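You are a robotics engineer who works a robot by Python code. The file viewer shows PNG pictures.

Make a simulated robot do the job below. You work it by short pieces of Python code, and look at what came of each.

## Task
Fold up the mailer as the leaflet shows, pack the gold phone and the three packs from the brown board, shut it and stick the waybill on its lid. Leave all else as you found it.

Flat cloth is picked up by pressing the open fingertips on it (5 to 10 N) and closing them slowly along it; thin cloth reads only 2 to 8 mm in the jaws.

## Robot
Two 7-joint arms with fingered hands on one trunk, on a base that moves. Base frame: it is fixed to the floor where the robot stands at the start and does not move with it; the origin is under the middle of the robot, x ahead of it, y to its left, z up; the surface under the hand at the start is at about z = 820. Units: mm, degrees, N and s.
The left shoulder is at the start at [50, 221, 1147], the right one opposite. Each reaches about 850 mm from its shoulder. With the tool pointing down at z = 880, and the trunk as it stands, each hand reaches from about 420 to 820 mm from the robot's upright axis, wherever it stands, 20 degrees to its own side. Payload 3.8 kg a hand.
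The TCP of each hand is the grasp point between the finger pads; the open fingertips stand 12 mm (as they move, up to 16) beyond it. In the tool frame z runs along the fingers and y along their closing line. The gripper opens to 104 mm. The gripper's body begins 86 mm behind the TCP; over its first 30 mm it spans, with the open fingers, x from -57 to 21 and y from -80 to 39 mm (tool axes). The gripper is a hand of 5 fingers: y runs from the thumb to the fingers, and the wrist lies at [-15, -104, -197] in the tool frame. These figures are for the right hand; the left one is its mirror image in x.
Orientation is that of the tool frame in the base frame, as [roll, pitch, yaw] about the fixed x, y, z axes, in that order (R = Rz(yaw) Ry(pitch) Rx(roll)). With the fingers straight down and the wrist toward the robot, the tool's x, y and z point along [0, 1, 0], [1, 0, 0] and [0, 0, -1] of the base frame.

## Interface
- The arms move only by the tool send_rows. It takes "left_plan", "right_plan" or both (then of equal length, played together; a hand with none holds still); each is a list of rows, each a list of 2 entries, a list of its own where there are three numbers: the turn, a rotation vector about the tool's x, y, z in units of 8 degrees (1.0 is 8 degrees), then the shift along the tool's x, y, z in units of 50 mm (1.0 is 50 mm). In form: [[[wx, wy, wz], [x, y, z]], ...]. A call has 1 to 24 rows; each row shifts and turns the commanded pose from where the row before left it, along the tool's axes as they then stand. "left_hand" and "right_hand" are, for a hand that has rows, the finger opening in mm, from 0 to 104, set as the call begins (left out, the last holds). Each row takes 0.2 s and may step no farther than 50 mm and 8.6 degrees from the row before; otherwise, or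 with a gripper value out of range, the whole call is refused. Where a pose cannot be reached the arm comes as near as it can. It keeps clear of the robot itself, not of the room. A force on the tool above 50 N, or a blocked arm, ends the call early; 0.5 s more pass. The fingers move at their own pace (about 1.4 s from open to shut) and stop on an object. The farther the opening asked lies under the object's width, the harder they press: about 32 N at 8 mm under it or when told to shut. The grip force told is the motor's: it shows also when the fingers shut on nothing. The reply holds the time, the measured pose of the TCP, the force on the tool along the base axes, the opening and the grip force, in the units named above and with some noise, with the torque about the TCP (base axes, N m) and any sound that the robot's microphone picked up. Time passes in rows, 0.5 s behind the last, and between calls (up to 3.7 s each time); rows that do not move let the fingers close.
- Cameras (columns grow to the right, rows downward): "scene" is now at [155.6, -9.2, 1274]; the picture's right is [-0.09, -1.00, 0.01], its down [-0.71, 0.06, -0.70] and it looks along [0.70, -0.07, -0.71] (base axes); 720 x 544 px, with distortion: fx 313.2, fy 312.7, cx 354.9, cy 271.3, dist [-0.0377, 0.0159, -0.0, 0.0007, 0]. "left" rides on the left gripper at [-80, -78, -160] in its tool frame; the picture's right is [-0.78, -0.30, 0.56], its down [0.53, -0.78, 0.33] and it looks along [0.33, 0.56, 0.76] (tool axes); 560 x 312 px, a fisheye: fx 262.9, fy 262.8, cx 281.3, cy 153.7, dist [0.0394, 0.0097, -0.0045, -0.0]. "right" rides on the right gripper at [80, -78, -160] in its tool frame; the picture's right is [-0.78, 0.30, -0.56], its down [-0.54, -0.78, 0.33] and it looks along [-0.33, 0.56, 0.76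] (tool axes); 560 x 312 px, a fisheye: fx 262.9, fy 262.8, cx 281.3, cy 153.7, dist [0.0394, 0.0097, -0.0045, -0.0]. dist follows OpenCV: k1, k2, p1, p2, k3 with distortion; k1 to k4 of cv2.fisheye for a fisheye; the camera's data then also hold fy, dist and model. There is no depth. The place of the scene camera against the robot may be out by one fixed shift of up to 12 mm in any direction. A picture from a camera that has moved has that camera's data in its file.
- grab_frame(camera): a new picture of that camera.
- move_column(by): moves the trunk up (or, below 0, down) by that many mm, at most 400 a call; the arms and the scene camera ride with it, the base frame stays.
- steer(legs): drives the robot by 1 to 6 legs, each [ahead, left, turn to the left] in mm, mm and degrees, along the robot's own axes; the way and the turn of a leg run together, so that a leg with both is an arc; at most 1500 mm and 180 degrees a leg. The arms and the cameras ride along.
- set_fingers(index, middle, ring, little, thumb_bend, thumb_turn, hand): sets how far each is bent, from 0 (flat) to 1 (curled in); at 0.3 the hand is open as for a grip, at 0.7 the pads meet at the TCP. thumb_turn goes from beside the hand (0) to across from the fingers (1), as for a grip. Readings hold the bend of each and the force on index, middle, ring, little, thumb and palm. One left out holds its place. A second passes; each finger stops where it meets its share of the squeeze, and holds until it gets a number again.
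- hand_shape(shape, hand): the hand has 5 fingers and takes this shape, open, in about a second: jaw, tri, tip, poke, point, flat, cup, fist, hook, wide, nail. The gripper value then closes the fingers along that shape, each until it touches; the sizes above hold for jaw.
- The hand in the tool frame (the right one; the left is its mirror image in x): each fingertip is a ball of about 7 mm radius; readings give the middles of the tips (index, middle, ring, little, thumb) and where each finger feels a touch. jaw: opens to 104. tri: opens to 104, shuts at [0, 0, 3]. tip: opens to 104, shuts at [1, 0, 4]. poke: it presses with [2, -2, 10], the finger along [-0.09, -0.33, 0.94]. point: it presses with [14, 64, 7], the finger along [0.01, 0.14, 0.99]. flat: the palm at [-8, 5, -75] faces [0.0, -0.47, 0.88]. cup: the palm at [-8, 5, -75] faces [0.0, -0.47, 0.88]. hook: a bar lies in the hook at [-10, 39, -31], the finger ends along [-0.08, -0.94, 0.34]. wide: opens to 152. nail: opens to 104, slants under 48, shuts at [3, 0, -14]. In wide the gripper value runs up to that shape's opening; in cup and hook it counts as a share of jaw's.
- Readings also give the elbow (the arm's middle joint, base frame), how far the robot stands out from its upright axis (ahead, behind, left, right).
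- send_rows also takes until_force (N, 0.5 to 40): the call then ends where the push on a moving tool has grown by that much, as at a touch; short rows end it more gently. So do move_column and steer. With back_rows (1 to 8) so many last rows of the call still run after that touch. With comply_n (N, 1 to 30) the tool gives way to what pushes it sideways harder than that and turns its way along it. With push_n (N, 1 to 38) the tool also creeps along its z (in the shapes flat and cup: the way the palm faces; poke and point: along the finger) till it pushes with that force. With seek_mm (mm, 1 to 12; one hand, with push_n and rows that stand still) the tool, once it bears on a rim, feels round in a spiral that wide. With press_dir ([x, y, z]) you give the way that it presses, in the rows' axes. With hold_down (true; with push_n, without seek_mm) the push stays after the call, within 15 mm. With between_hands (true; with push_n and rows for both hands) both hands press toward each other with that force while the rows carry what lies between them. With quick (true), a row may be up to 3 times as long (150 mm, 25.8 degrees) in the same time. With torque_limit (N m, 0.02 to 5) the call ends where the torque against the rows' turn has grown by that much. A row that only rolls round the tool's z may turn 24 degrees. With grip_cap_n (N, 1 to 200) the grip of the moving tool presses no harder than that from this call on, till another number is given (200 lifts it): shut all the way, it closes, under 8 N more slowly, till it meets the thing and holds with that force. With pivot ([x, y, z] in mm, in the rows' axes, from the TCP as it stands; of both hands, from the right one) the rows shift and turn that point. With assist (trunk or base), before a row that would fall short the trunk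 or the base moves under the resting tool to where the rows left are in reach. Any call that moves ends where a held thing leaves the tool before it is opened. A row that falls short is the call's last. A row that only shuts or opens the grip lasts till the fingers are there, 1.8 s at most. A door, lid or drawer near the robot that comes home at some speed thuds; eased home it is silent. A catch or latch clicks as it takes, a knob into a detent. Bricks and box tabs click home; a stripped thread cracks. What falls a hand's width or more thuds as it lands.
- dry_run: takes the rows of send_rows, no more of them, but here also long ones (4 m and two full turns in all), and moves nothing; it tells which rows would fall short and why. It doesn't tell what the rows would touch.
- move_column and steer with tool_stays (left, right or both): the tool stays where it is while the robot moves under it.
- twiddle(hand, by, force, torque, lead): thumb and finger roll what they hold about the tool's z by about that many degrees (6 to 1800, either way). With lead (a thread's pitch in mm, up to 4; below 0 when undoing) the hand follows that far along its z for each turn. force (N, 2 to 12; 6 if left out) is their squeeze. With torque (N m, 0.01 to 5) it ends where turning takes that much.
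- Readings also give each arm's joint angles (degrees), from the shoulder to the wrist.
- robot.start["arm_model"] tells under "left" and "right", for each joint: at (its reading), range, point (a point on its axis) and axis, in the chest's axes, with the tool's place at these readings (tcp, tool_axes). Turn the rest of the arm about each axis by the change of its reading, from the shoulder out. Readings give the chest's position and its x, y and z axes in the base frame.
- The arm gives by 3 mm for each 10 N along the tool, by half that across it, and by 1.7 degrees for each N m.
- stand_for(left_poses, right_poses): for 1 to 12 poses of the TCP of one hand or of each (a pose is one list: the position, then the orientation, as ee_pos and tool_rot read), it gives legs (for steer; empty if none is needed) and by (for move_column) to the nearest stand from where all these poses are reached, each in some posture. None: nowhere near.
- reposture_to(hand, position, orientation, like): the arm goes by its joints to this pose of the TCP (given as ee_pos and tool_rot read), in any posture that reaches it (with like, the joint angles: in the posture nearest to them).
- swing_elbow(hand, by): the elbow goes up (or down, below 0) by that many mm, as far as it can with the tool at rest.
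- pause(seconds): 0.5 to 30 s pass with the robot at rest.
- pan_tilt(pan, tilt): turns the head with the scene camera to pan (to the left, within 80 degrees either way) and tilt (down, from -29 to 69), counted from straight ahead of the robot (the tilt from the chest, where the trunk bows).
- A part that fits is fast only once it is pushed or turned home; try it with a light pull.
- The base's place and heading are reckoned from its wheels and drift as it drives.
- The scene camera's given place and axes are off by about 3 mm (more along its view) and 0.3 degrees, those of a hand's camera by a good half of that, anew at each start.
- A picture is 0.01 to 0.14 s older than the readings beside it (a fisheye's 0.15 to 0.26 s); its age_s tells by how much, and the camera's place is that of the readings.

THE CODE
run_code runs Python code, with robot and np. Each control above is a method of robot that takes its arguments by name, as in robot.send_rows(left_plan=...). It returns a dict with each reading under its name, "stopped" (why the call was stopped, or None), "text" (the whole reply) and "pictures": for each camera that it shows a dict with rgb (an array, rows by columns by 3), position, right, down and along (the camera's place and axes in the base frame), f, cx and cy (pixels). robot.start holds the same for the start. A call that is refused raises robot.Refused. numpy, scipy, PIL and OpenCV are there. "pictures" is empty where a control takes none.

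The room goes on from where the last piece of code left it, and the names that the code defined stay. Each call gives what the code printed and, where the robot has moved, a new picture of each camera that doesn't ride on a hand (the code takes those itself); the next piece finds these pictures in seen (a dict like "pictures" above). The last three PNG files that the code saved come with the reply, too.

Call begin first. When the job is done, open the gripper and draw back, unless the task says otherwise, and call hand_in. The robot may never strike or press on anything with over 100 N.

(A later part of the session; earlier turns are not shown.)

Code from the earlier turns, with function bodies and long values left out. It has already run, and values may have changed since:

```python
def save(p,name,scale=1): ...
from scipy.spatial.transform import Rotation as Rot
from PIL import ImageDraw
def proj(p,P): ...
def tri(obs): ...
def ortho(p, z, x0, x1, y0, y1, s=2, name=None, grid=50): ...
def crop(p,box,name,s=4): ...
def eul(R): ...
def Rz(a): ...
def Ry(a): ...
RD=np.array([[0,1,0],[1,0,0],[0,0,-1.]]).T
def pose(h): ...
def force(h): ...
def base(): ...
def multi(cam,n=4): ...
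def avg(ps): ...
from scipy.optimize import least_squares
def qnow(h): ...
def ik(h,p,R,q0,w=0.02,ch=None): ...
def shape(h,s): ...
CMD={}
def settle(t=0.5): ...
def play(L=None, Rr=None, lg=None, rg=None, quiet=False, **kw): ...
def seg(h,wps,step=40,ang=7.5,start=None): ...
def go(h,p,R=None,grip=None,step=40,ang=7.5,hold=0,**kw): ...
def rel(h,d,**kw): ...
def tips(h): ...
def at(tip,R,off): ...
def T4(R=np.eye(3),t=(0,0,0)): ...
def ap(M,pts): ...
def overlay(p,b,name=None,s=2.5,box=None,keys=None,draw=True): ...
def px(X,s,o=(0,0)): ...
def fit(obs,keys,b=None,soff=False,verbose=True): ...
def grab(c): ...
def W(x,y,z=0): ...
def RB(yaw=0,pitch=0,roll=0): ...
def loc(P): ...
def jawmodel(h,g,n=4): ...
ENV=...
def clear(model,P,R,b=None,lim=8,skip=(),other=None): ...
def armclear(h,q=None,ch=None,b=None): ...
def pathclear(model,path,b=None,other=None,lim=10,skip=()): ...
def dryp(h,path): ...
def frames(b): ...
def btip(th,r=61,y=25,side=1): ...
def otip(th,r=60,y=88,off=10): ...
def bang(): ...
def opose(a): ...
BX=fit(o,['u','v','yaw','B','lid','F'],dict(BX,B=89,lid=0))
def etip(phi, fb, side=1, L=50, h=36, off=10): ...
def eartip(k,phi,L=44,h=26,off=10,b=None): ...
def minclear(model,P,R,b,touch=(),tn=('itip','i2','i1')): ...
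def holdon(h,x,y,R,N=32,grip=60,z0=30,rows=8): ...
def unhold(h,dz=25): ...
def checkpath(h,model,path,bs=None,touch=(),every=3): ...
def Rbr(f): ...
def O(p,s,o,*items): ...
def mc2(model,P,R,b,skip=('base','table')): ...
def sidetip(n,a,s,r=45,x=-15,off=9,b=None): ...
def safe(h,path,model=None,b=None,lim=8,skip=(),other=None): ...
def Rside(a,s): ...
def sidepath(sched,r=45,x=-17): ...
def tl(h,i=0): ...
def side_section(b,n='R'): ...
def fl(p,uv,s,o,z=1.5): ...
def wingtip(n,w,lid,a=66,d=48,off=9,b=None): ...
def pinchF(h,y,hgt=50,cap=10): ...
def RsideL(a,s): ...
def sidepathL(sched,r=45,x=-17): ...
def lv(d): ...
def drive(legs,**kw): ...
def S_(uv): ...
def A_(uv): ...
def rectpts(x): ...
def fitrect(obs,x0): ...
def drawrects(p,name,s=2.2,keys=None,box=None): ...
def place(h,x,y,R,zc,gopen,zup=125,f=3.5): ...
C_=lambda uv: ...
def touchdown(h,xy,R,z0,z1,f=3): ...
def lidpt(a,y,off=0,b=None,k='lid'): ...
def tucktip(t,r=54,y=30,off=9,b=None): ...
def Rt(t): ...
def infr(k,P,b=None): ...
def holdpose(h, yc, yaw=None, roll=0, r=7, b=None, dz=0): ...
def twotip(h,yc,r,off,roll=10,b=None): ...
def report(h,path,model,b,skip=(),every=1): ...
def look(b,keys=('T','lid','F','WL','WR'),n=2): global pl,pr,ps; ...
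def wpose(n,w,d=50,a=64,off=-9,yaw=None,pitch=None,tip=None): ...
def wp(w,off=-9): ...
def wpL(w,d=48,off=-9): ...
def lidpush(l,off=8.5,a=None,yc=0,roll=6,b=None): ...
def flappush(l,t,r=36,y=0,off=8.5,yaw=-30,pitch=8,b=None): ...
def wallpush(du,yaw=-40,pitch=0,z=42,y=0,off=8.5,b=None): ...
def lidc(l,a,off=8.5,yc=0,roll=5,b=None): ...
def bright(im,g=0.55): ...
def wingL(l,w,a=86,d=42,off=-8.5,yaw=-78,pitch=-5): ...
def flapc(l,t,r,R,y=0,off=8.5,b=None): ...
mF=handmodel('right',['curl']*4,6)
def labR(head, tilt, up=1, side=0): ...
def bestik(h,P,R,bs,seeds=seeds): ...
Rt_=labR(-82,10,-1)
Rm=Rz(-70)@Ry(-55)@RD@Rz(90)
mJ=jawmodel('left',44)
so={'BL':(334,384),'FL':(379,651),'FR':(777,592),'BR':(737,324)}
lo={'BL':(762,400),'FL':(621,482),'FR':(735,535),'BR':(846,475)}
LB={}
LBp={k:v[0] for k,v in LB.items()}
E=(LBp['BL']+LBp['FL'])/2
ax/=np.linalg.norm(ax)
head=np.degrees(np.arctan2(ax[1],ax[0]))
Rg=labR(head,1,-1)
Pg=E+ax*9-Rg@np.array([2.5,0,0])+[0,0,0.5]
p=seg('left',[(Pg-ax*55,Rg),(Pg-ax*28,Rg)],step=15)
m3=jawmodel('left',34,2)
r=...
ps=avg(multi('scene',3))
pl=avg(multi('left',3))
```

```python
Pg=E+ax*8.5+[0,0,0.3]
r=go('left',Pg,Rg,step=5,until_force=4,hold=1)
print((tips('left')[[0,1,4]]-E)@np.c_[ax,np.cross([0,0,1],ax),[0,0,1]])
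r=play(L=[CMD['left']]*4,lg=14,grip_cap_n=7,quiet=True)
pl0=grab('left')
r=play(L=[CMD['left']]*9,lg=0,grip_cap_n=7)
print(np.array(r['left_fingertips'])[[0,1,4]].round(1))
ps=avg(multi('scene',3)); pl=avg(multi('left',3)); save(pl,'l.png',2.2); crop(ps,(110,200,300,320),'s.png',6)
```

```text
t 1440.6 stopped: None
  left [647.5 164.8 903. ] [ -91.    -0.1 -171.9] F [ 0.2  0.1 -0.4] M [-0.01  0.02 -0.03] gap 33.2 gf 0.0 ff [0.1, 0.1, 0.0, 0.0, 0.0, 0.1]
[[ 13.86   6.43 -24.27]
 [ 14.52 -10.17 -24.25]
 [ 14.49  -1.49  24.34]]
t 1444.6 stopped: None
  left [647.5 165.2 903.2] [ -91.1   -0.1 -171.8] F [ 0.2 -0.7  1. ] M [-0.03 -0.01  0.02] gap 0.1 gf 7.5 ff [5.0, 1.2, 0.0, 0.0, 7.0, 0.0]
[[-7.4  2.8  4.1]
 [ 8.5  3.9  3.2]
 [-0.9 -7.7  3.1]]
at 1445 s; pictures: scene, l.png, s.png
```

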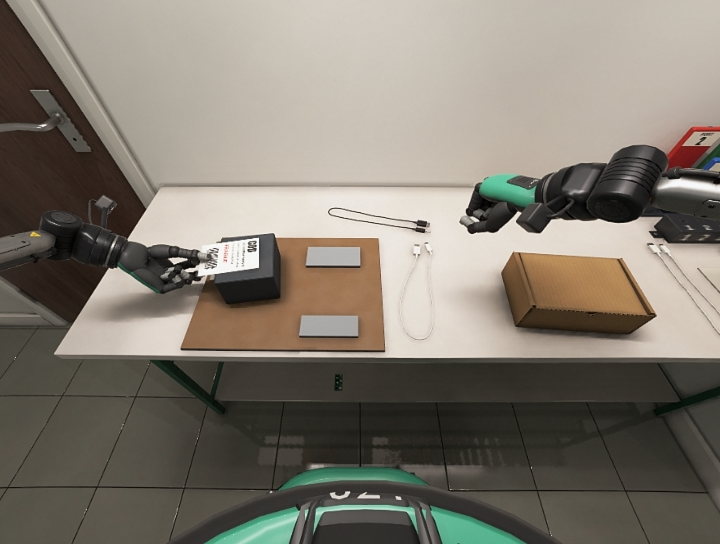

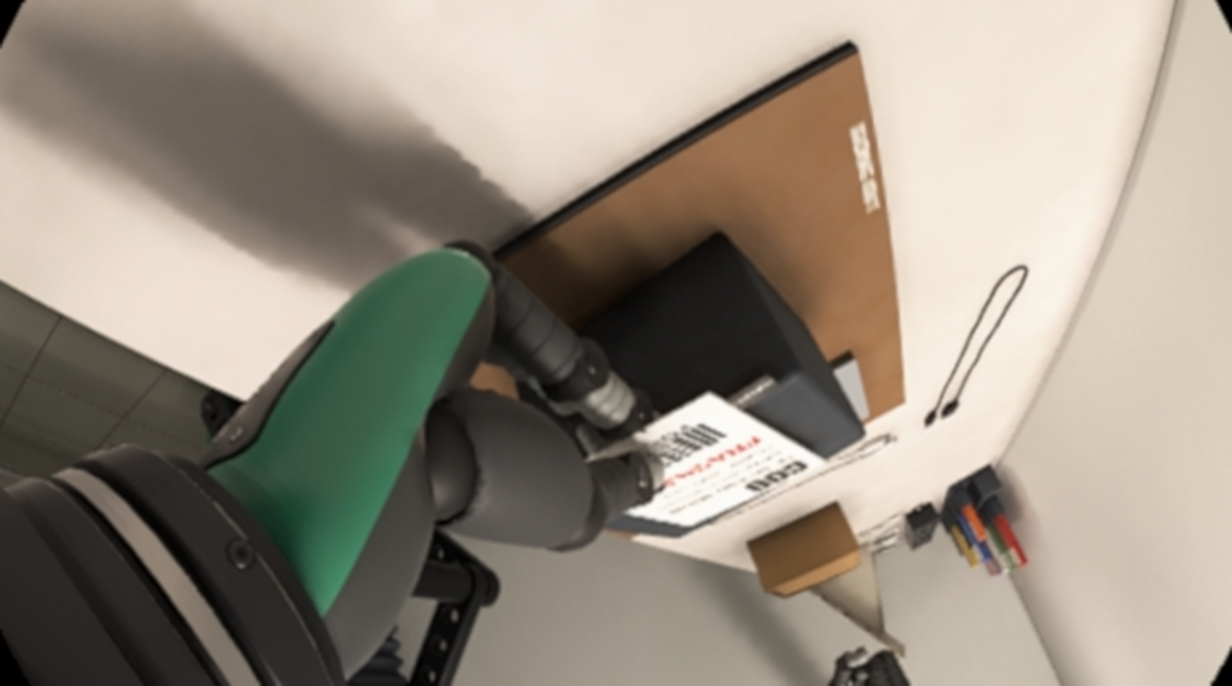

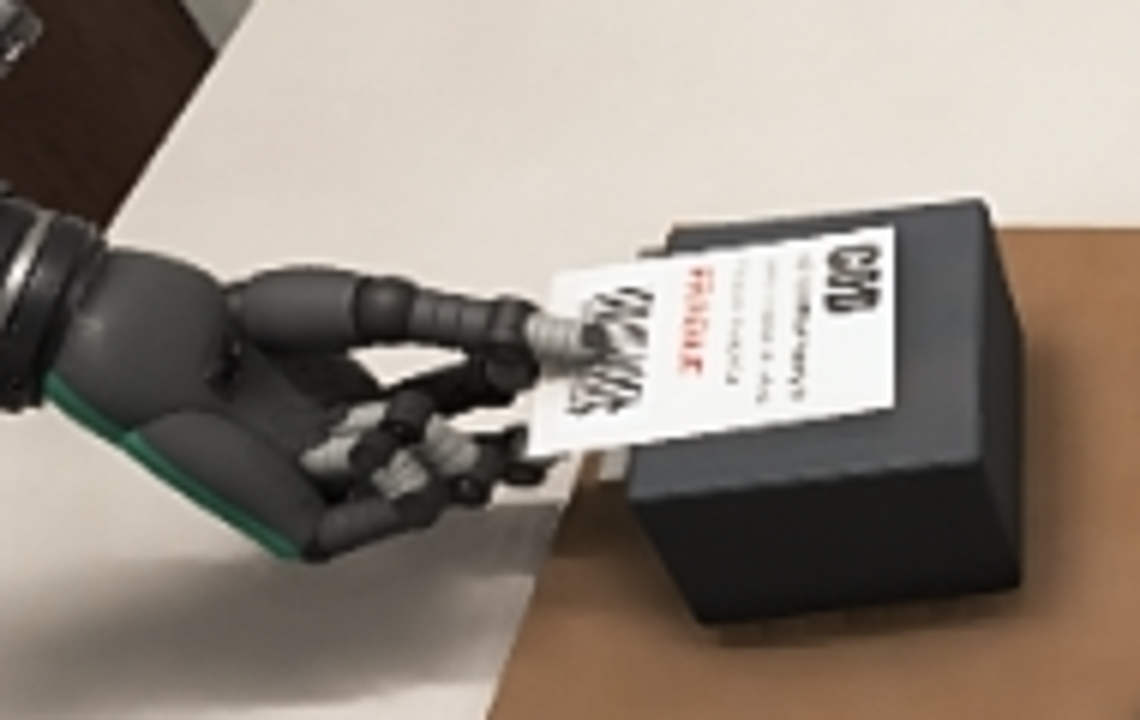

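```python
r=rel('left',[0,0,15],step=3,quiet=True); print(force('left').round(1))
r=rel('left',[0,0,50],step=10,hold=2)
ps=avg(multi('scene',4)); pl=avg(multi('left',4)); crop(pl,(250,150,400,260),'l.png',8); crop(ps,(110,170,300,320),'s.png',6)
```

```text
[-0.4 -0.1  0. ]
t 1447.5 stopped: None
  left [648.  166.7 968.7] [ -91.1   -0.1 -171.8] F [ 0.5 -0.3 -1.1] M [0.   0.02 0.01] gap 0.1 gf 7.0 ff [4.3, 2.6, 0.0, 0.0, 7.0, 0.0]
at 1448 s; pictures: scene, l.png, s.png
```

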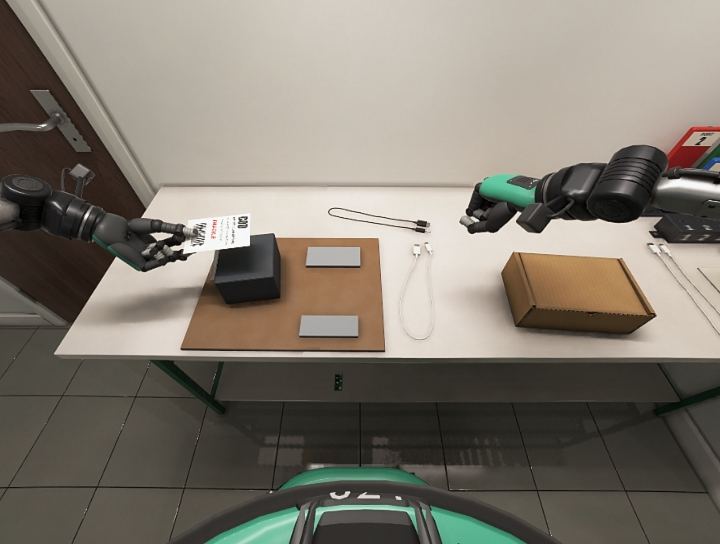

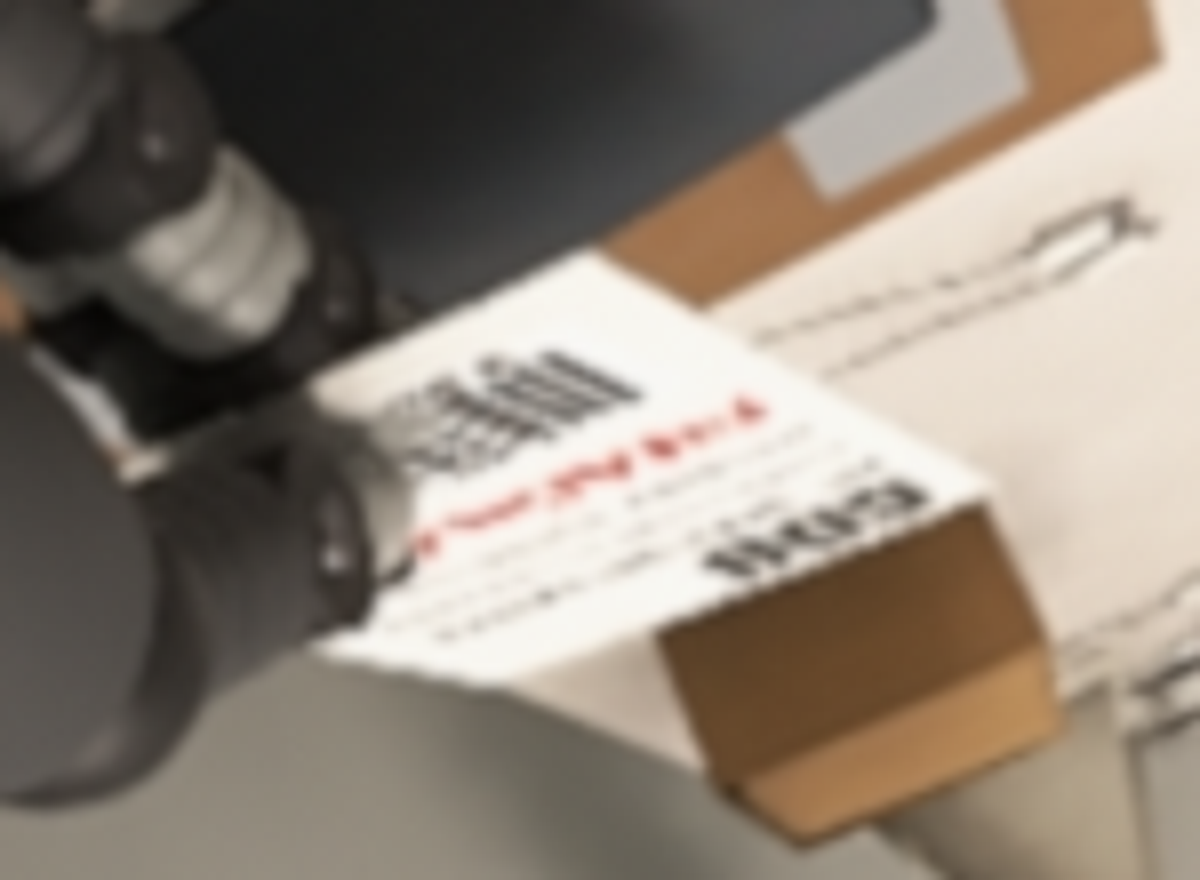

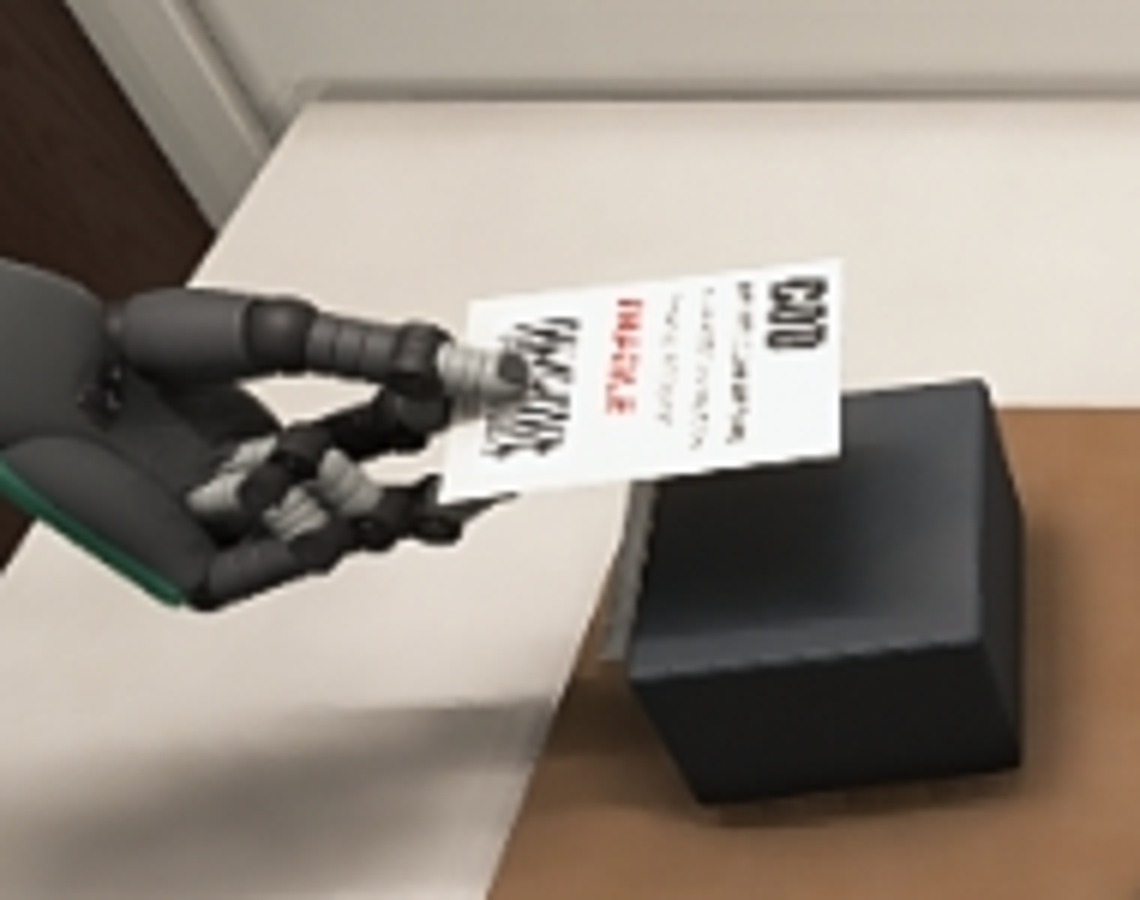

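```python
LL,LWD=114.6,76
LC={'BL':(0,LWD/2,0),'FL':(0,-LWD/2,0),'FR':(LL,-LWD/2,0),'BR':(LL,LWD/2,0)}   # x from held end to header, y left, z printed side
def fitlab(obs,M0):
    def mk(x): return M0@T4(Rot.from_rotvec(np.radians(x[3:])).as_matrix(),x[:3])
    def f(x):
        Mx=mk(x); return np.concatenate([proj(p,ap(Mx,[LC[k]])[0])[0]-uv for p,k,uv in obs])
    s=least_squares(f,np.zeros(6)); print('rms',np.sqrt(np.mean(s.fun**2)).round(2),s.fun.round(1)); return mk(s.x)
P,R=pose('left')
M0=T4(Rz(head),P-ax*10)
obs=[(ps,k,px(uv,6,(110,170))) for k,uv in (('BL',(470,301)),('FL',(438,504)),('FR',(840,455)),('BR',(844,259)))]
obs+=[(pl,k,px(uv,8,(250,150))) for k,uv in (('BL',(587,248)),('BR',(992,490)),('FR',(492,689)))]
ML=fitlab(obs,M0); LT=np.linalg.inv(T4(R,P))@ML; print(LT.round(3)); print(eul(ML[:3,:3]),ML[:3,3])
def toolfor(Mlab):
    Mt=Mlab@np.linalg.inv(LT); return Mt[:3,3],Mt[:3,:3]
def labtarget(inc,dz=0,dx=0,dy=0,dyaw=0,b=None):
    # far edge centre at its final place on the lid; near end raised by 'inc' deg
    Mb=frames(b or BX)['base']; far=np.array([XC+LL/2+dx,-20+dy,72+dz])
    Rl=Rz(dyaw)@Ry(inc); return Mb@T4(Rl,far-Rl@np.array([LL,0,0]))
XC=-0.5
m0=jawmodel('left',-7,2)
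for inc in(12,15,18,21):
    P,R=toolfor(labtarget(inc)); print(inc,P.round(0),clear(m0,P,R,BX,lim=20),bestik('left',P,R,(110,-520)) if False else '')
b0=base()[0]
P,R=toolfor(labtarget(17))
for bs in((110,-400),(110,-480),(110,-560),(80,-500)):
    print(bs,bestik('left',P,R,bs))
```

```text
rms 0.43 [-0.1  0.9 -0.5  0.5 -0.2  0.4  0.2  0.6  0.3  0.1  0.7  0.   0.2  0.1]
[[ -0.02  -0.99   0.12  -0.45]
 [ -0.03  -0.12  -0.99   0.51]
 [  1.    -0.02  -0.03 -10.62]
 [  0.     0.     0.     1.  ]]
[  6.84  -0.86 -80.73] [646.98 177.24 968.39]
12 [ 566. -571.  916.] {'F': ('i1', -9), 'lid': ('i1', -8), 'T': ('i1', -7)} 
15 [ 567. -571.  922.] {'F': ('i1', -5), 'lid': ('i1', -3), 'T': ('i1', -3)} 
18 [ 569. -571.  927.] {'F': ('i1', 2), 'lid': ('i1', 3), 'T': ('i1', 3)} 
21 [ 571. -571.  932.] {'F': ('i0', 8), 'lid': ('i1', 9), 'T': ('i1', 10)} 
(110, -400) [(0, 18, [69, -5, -94, 86, 32, -81, -86]), (94, 0, [-7, -23, -31, 105, -10, -61, 172])]
(110, -480) [(0, 33, [77, 10, -101, 103, 36, -77, -79]), (68, 0, [-10, -23, -27, 114, -14, -68, 172])]
(110, -560) [(0, 29, [79, 25, -103, 115, 35, -74, -80]), (43, 0, [-11, -23, -22, 121, -15, -75, 172])]
(80, -500) [(0, 26, [86, 12, -108, 101, -138, 69, 103]), (63, 0, [-4, -23, -23, 110, -12, -71, 172])]
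at 1448 s; pictures: none, as the robot has not moved
```

```python
Pt,Rt2=toolfor(labtarget(10)); 
Pc=np.array([600,-185,990.])
p=seg('right',[((640,-400,1020),None)],step=30)
if safe('right',p,mF,lim=25): play(Rr=p,quiet=True)
def labmid(hd,inc): return (T4(Rz(hd)@Ry(inc))@np.linalg.inv(LT))[:3,:3]
p=seg('left',[((650,120,1000),labmid(-70,8)),((640,-30,1000),labmid(-40,12)),(Pc,Rt2)],step=30,ang=5)
q=qnow('left')
for i,(P,R) in enumerate(p):
    q,e,m=ik('left',P,R,q)
    if i%3==0 or i==len(p)-1: print(i,round(e),round(m),q.round(0),armclear('left',q)['elbow'])
print(len(p),dryp('left',p)); print(pathclear(m0,p,BX,other=(mF,*CMD['right']),lim=30,skip=('packs','bill')))
```

```text
0 0 47 [ 63.  70. -74.  78. -45.  68. -89.] [284.0, 353.0, 1180.0]
3 0 51 [ 59.  72. -64.  92. -59.  64. -62.] [273.0, 358.0, 1183.0]
6 0 35 [ 53.  72. -60. 109. -77.  51. -31.] [267.0, 359.0, 1176.0]
9 0 24 [  59.   66.  -68.  120. -105.   48.    9.] [294.0, 346.0, 1167.0]
12 0 18 [  65.   56.  -78.  126. -132.   56.   47.] [340.0, 314.0, 1154.0]
15 0 19 [  82.   39.  -98.  125. -145.   67.   83.] [412.0, 250.0, 1186.0]
18 0 24 [  96.   15. -110.  116. -140.   76.  113.] [462.0, 140.0, 1241.0]
19 every row is in reach
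{}
at 1449 s; pictures: scene
```

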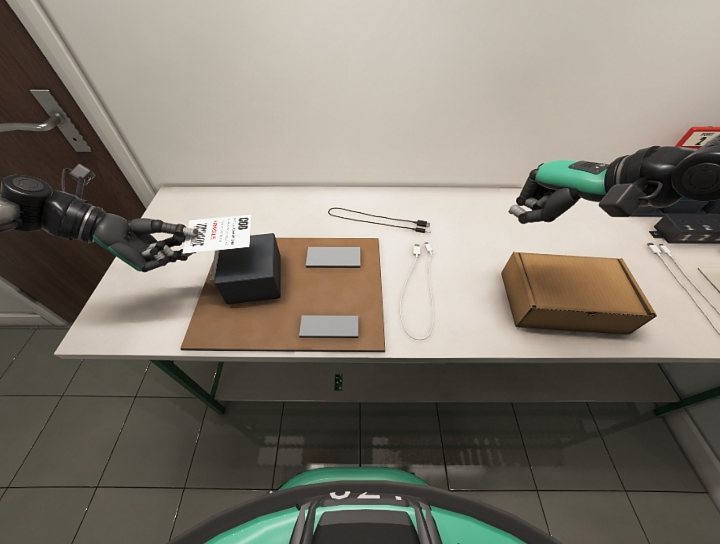

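```python
r=play(L=p+[p[-1]]); print(qnow('left').round(0))
if not r['stopped']:
    pl=grab('left')
    r=drive([[-40,-350,0]]); print(pose('left')[0],pose('right')[0],armclear('right'))
ps=avg(multi('scene',3)); pl=avg(multi('left',3)); pr=avg(multi('right',2))
overlay(ps,BX,'s.png',2.5,'auto',keys=['lid','F','L2','R2']); overlay(pl,BX,'l.png',2.2,keys=['lid','F']); overlay(pr,BX,'r.png',2.2,keys=['lid','F'])
```

```text
t 1453.4 stopped: None
  left [ 595.4 -188.3  988.9] [-102.    -6.9  -93.9] F [-1.  -0.5  1.3] M [ 0.02  0.01 -0.02] gap 0.1 gf 6.9 ff [3.7, 3.1, 0.0, 0.1, 6.7, 0.0]
[  84.   17. -101.  116. -146.   83.  105.]
drive None (array([ 113.3, -483.6]), 0.8)
[ 562.02 -534.76  989.6 ] [ 604.25 -747.71 1019.8 ] {'leaflet': 167, 'table': 326, 'elbow': [210.0, -989.0, 1243.0]}
s.png box (312, 211, 482, 343) s 7.576
l.png box (0, 0, 560, 312) s 2.2
r.png box (0, 0, 560, 312) s 2.2
at 1456 s; pictures: scene, s.png, l.png, r.png
```

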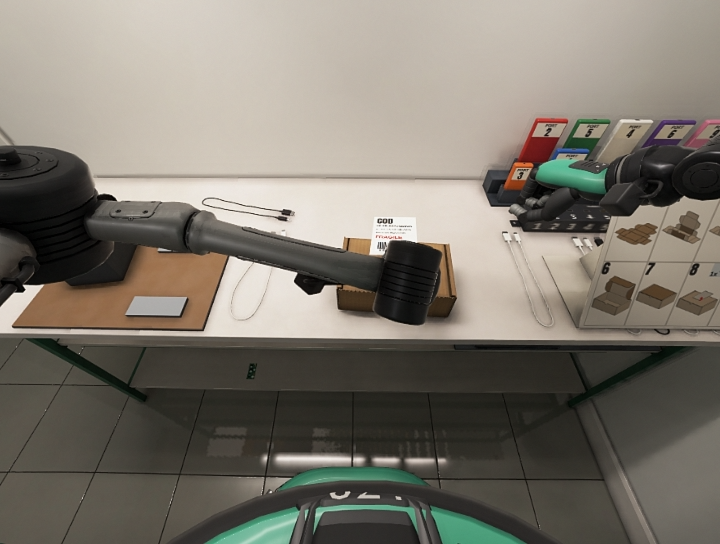

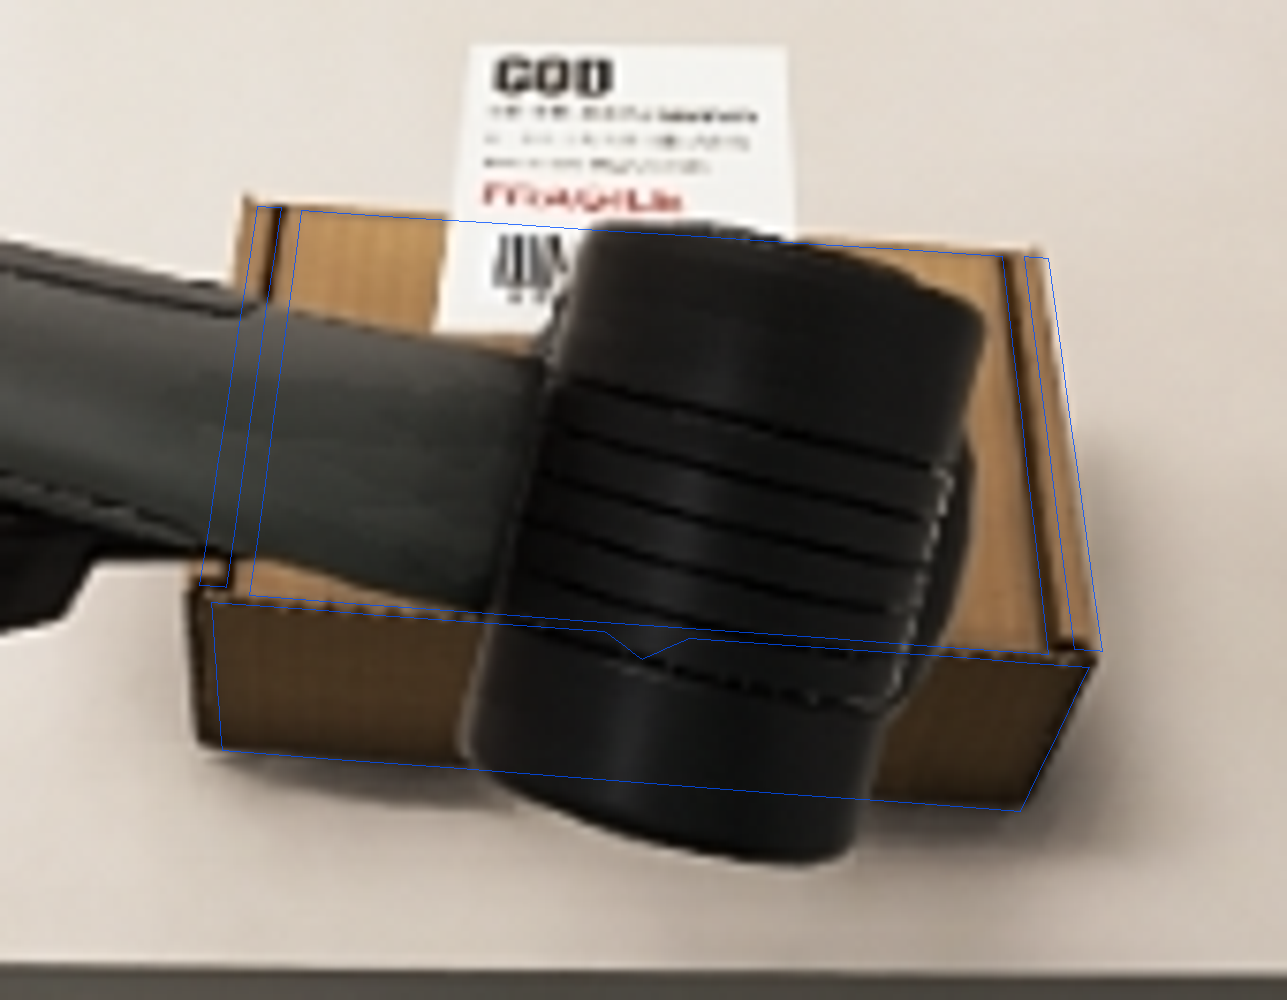

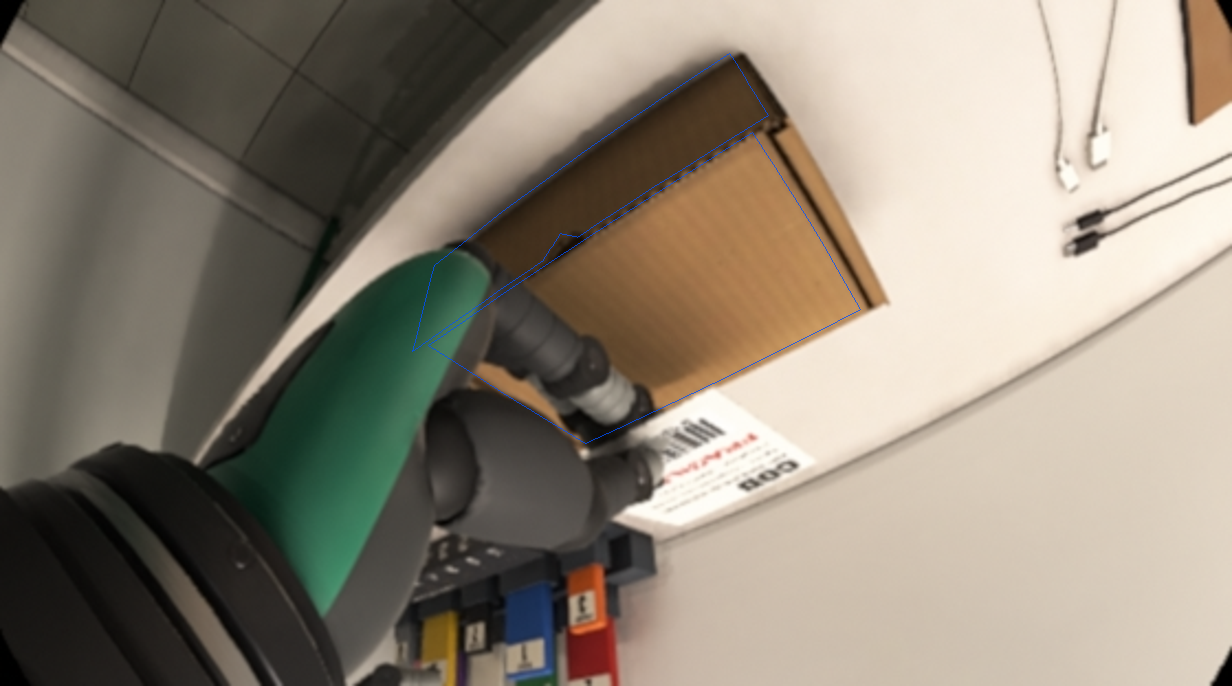

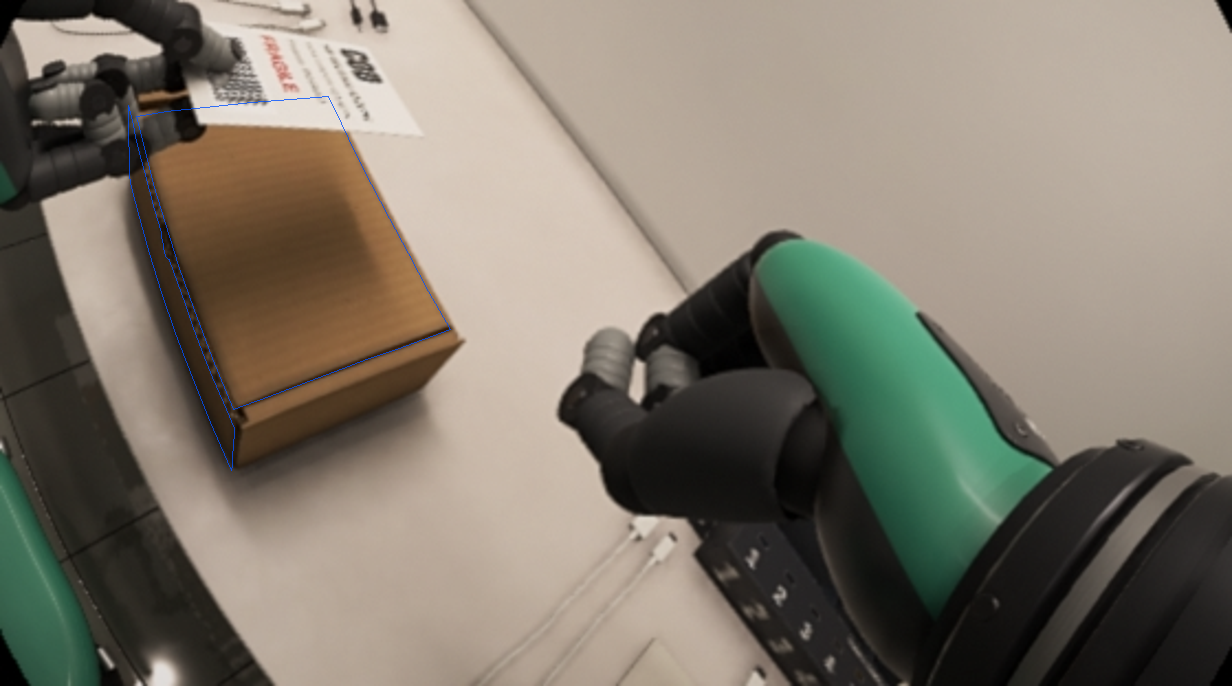

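```python
hy,hx,hz=108.8,66.75,72
obs=O(ps,7.576,(312,211),('base',(hx,hy,hz),(246,194)),('base',(hx,-hy,hz),(1041,249)),('base',(-hx,-hy,hz),(1101,650)),('base',(-hx,hy,hz),(186,585)),('base',(-hx-1,hy,-1),(201,745)),('base',(-hx-1,-hy,-1),(1020,808)))
obs+=O(pl,2.2,(0,0),('base',(hx,hy,hz),(889,303)),('base',(-hx,hy,hz),(788,120)),('base',(-hx-1,hy,-1),(742,53)))
obs+=O(pr,2.2,(0,0),('base',(hx,-hy,hz),(465,341)),('base',(-hx-1,-hy,-1),(233,468)))
b=fit(obs,['u','v','yaw','z'],BX); BX.update(b)
P,R=pose('left'); M0=T4(R,P)@LT
ob=[(ps,k,px(uv,7.576,(312,211))) for k,uv in (('BR',(470,43)),('FR',(786,47)),('BL',(433,332)))]
ob+=[(pl,k,px(uv,2.2)) for k,uv in (('BL',(712,387)),('BR',(815,463)),('FR',(676,526)))]
ob+=[(pr,k,px(uv,2.2)) for k,uv in (('FR',(423,135)),('BR',(371,49)),('FL',(196,124)))]
ML=fitlab(ob,M0); LT=np.linalg.inv(T4(R,P))@ML; print(LT.round(3))
P1,R1=toolfor(labtarget(19,dz=9))
p=seg('left',[(P1+[0,0,25],R1),(P1,R1)],step=12,ang=4)
if safe('left',p,m0,lim=6): r=play(L=p+[p[-1]]*2)
print(qnow('left').round(0))
```

```text
{'u': 614.66, 'v': -551.4, 'yaw': -4.35, 'z': 822.46} rms 0.97 max 2.5 
rms 0.83 [ 1.1 -0.6  1.2 -0.   0.7 -0.6 -0.3 -0.6  0.9 -0.4  0.7 -0.4  1.2  1.5 -0.7 -1.  -0.6 -0.8]
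[[  0.02  -1.     0.06  -0.32]
 [ -0.04  -0.06  -1.    -2.56]
 [  1.     0.02  -0.04 -15.3 ]
 [  0.     0.     0.     1.  ]]
t 1458.5 stopped: None
  left [ 573.5 -569.4  933.5] [-110.9   -3.1  -92.3] F [-0.1  0.4 -0.5] M [-0.01 -0.    0.02] gap 0.1 gf 6.4 ff [3.5, 3.5, 0.1, 0.0, 6.9, 0.0]
[  80.    8. -100.  100. -138.   80.   98.]
at 1459 s; pictures: scene
```

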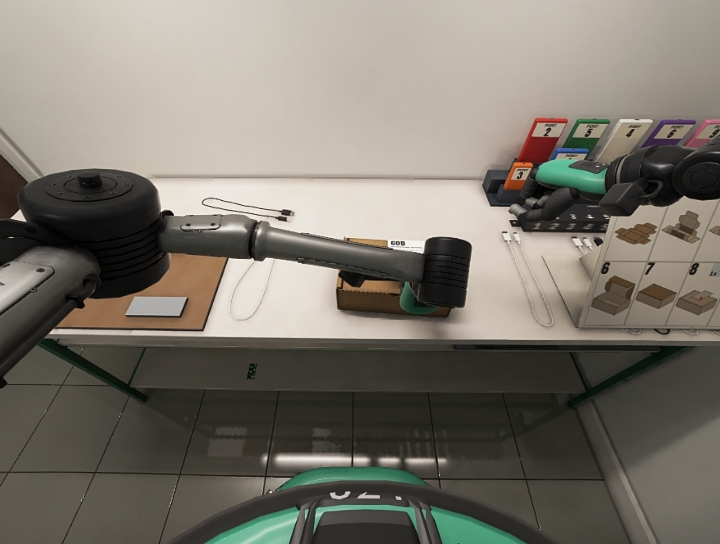

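```python
shape('right','tip'); r=play(Rr=[CMD['right']]*6,rg=40,grip_cap_n=200,quiet=True); settle(0.5)
TI,TT=tl('right',0),tl('right',4); print(TI,TT)
def pin(x,y,z,roll=0,yaw=90):
    R=RB(yaw,0,0)@Ry(-roll)
    d=R@(TI-TT); d/=np.linalg.norm(d); want=d.copy(); want[2]=0; want/=np.linalg.norm(want)
    ax_=np.cross(d,want); R=Rot.from_rotvec(ax_).as_matrix()@R
    return at(W(x,y,z),R,(TI+TT)/2)
mP=jawmodel('right',40,1)
Pp,Rp=pin(XC+LL/2-12,-20,72+55)
p=seg('right',[(Pp+[0,-70,45],RB(70,-3)),(Pp,Rp)],step=25)
report('right',p,mP,BX)
print(clear(mP,*pin(XC+LL/2-12,-20,72+10),None,lim=60,skip=list(ENV),other=(m0,*CMD['left'])))
if safe('right',p,mP,other=(m0,*CMD['left'])): r=play(Rr=p+[p[-1]]*2)
def drawlab(im,p,Ml,s,o=(0,0),col=(255,0,0,220)):
    d=ImageDraw.Draw(im,'RGBA'); C=ap(Ml,[LC[k] for k in('BL','FL','FR','BR')])
    pts=np.vstack([np.linspace(C[i],C[(i+1)%4],8) for i in range(4)])
    d.line([tuple(x) for x in (proj(p,pts)+0.5-np.array(o))*s],fill=col,width=1); return im
def looklab(n=3,Ml=None):
    global ps,pl,pr
    ps=avg(multi('scene',n)); pl=avg(multi('left',n)); pr=avg(multi('right',n))
    P,R=pose('left'); Ml=T4(R,P)@LT if Ml is None else Ml
    for p_,nm,bx,s in((ps,'s.png',(320,205,480,325),8),(pl,'l.png',(180,50,460,280),4.4),(pr,'r.png',(40,20,360,300),3.6)):
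        im=overlay(p_,BX,None,s,bx,keys=['lid','L2','R2']); drawlab(im,p_,Ml,s,bx[:2]); drawlab(im,p_,labtarget(0),s,bx[:2],(0,160,0,220)); im.save(nm)
looklab()
```

```text
right tip [0.33, 0.94, 0.97, 0.98, 0.33, 0.97] [[2.6, 55.0, 3.5], [-9.3, -3.7, -48.1], [-25.3, -9.3, -57.9], [-35.7, -8.7, -64.2], [3.2, -57.4, 2.9]] None
[ 0.1 27.   4.2] [ -0.3 -28.2   3. ]
arm-leaflet (145, 2) joint margin 31 hand {}
{'other': ('palm0', 't1', 61)}
t 1466.3 stopped: None
  right [ 658.5 -575.4  952. ] [178.8   0.  175.6] F [ 0.3 -0.8  0.9] M [0.01 0.   0.04] gap 39.1 gf 0.0 ff [0.0, 0.1, 0.0, 0.1, 0.0, 0.0]
at 1466 s; pictures: scene, s.png, l.png, r.png
```

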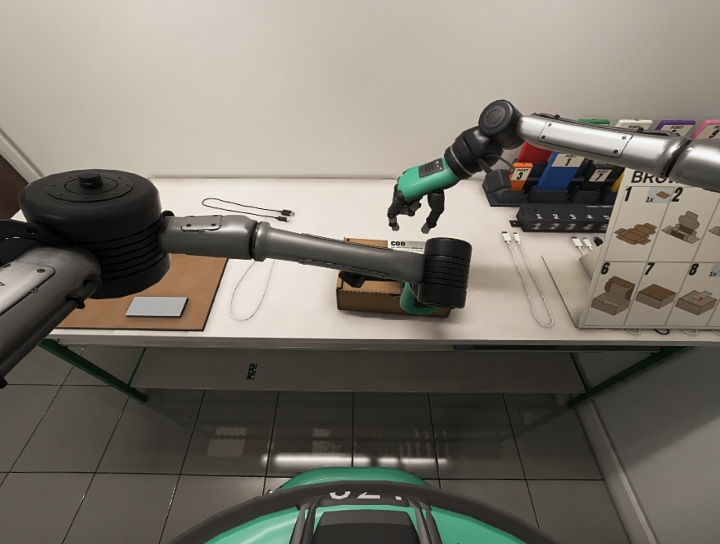

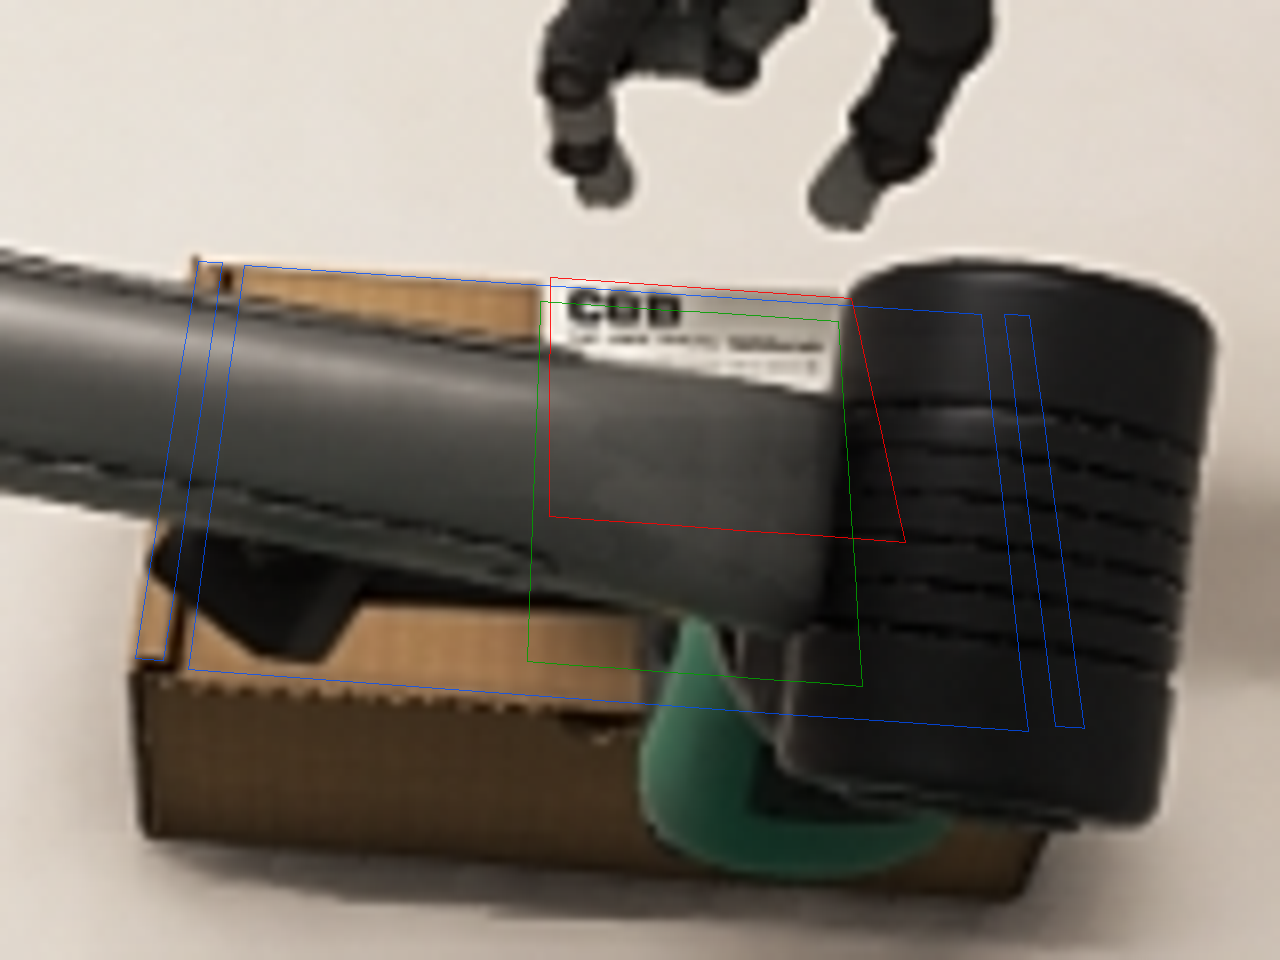

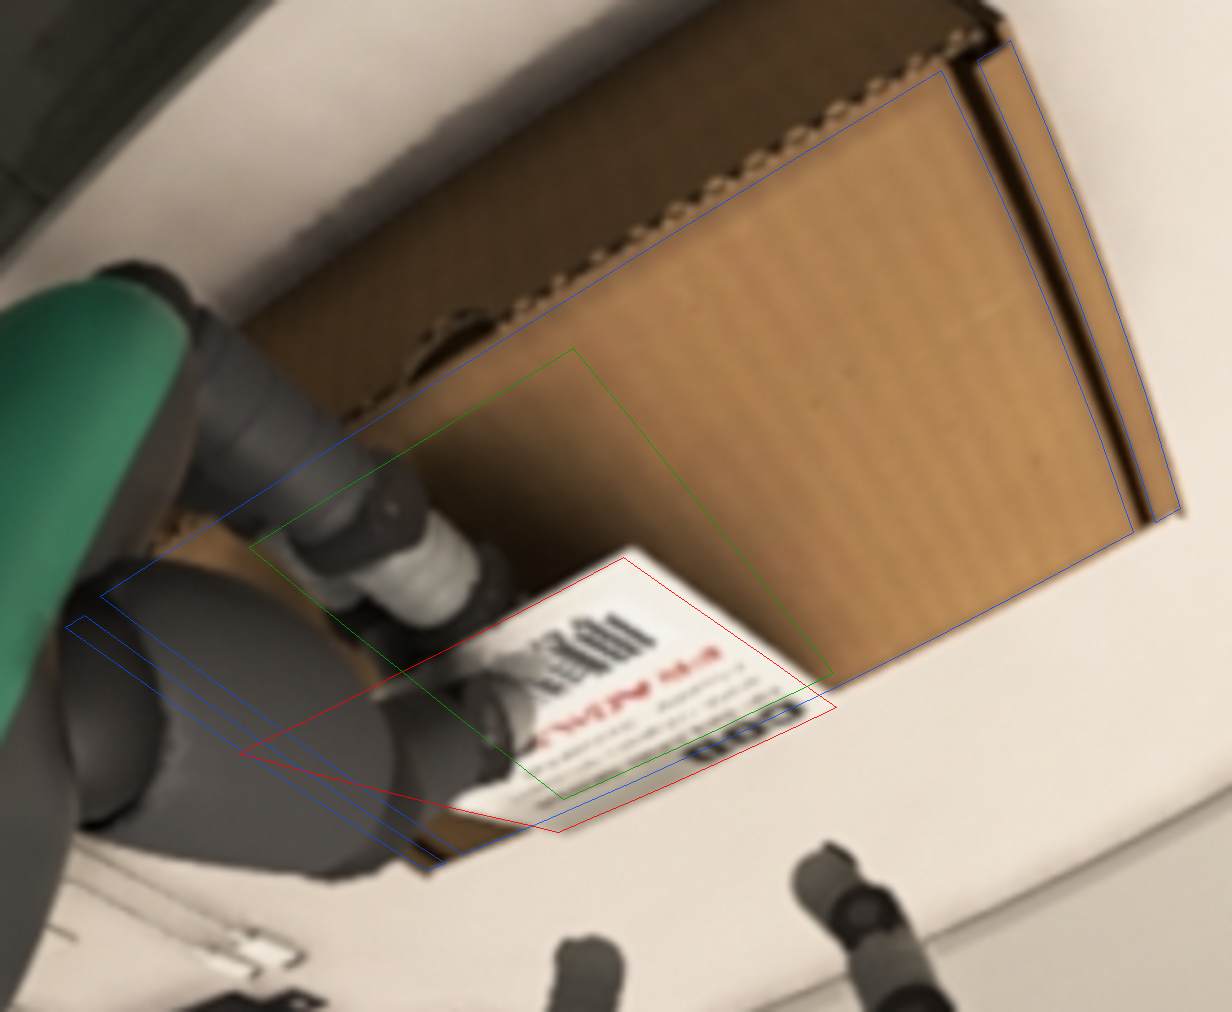

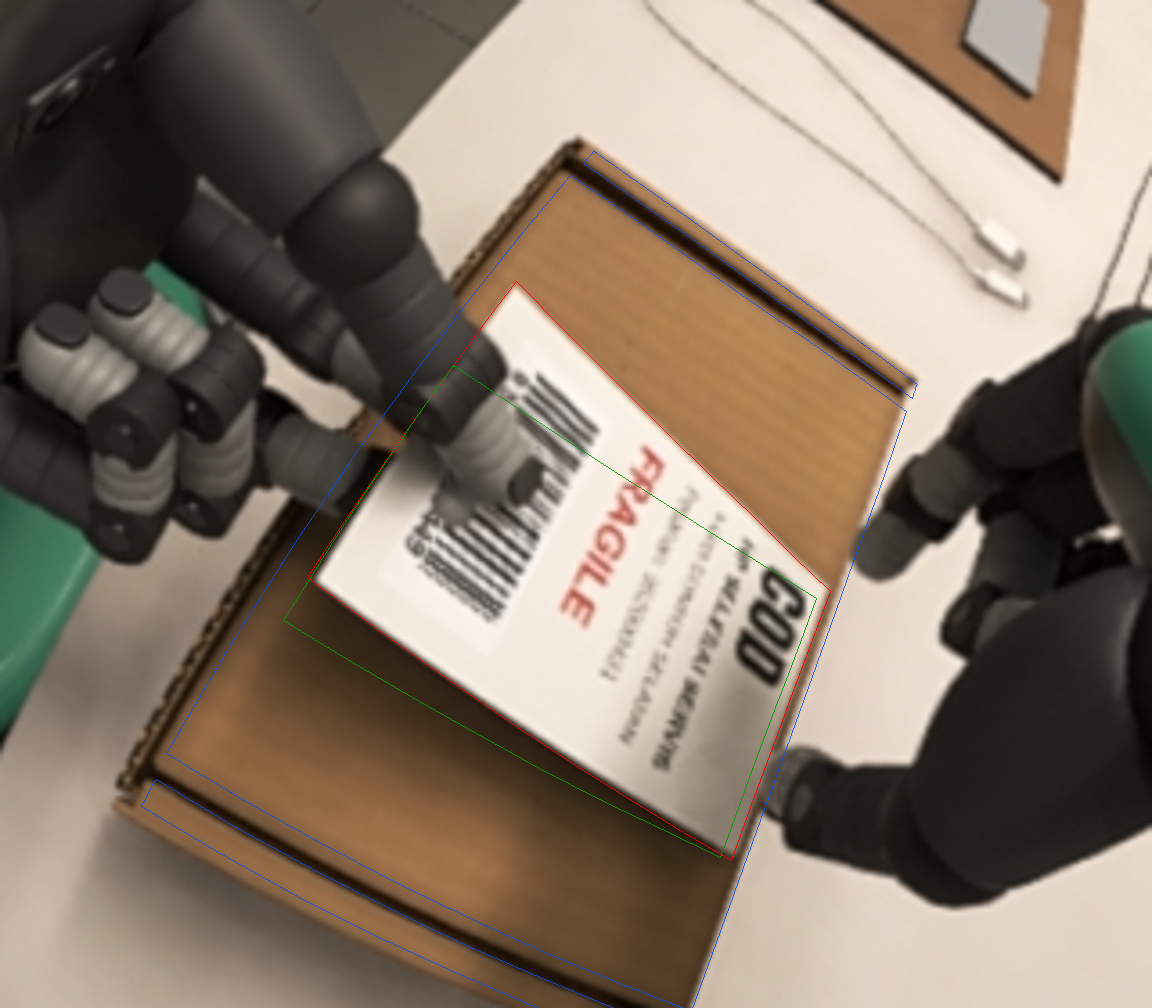

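```python
def relfit(items,M0):
    # items: list of (pic, box points [(loc,uv)], label points [(key,uv)])
    Mb=frames(BX)['base']; n=len(items)
    def mk(x): return M0@T4(Rot.from_rotvec(np.radians(x[3:6])).as_matrix(),x[:3])
    def f(x):
        Ml=mk(x); e=[]
        for i,(p,bp,lp) in enumerate(items):
            o=x[6+3*i:9+3*i]
            for l,uv in bp: e+=list(proj(p,ap(Mb,[l])[0]+o)[0]-uv)
            for k,uv in lp: e+=list(proj(p,ap(Ml,[LC[k]])[0]+o)[0]-uv)
            e+=list(o*0.15)
        return np.array(e)
    s=least_squares(f,np.zeros(6+3*n)); Ml=mk(s.x)
    print('rms',np.sqrt(np.mean(s.fun**2)).round(2),'max',np.abs(s.fun).max().round(1),'offs',s.x[6:].round(1))
    print({k:loc(ap(Ml,[v])[0]).round(1).tolist() for k,v in LC.items()}); return Ml
fr=lambda uv:px(uv,3.6,(40,20)); fl=lambda uv:px(uv,4.4,(180,50))
it=[(pr,[((-hx,hy,hz),fr((584,140))),((hx,hy,hz),fr((915,378))),((-hx,-hy,hz),fr((116,803)))],[('BL',fr((515,283))),('FL',fr((313,579))),('FR',fr((731,857))),('BR',fr((829,590)))]),
    (pl,[((hx,hy,hz),fl((1186,514))),((-hx,hy,hz),fl((1008,28))),((hx,-hy,hz),fl((428,878)))],[('BL',fl((632,546))),('FR',fl((560,833)))])]
P,R=pose('left'); ML=relfit(it,T4(R,P)@LT)
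print('target',{k:loc(ap(labtarget(19),[v])[0]).round(1).tolist() for k,v in LC.items()})
im=ortho(pr,BX['z']+72,520,710,-680,-420,5,None,grid=0); d=ImageDraw.Draw(im)
for x in(-60,-30,0,30,60):
    for y in(-90,-60,-20,20,60,90):
        w=W(x,y,72); i,j=(-420-w[1])*5,(710-w[0])*5; d.ellipse([i-2,j-2,i+2,j+2],fill=(0,0,255))
im.save('o.png')
```

```text
rms 0.48 max 1.2 offs [-2.5 -0.1 -0.4 -0.4 -0.8 -0.5]
{'BL': [-50.5, 18.4, 116.0], 'FL': [-50.7, -57.6, 117.0], 'FR': [58.2, -58.4, 81.3], 'BR': [58.4, 17.6, 80.3]}
target {'BL': [-51.6, 18.0, 109.3], 'FL': [-51.6, -58.0, 109.3], 'FR': [56.8, -58.0, 72.0], 'BR': [56.8, 18.0, 72.0]}
at 1466 s; pictures: o.png
```

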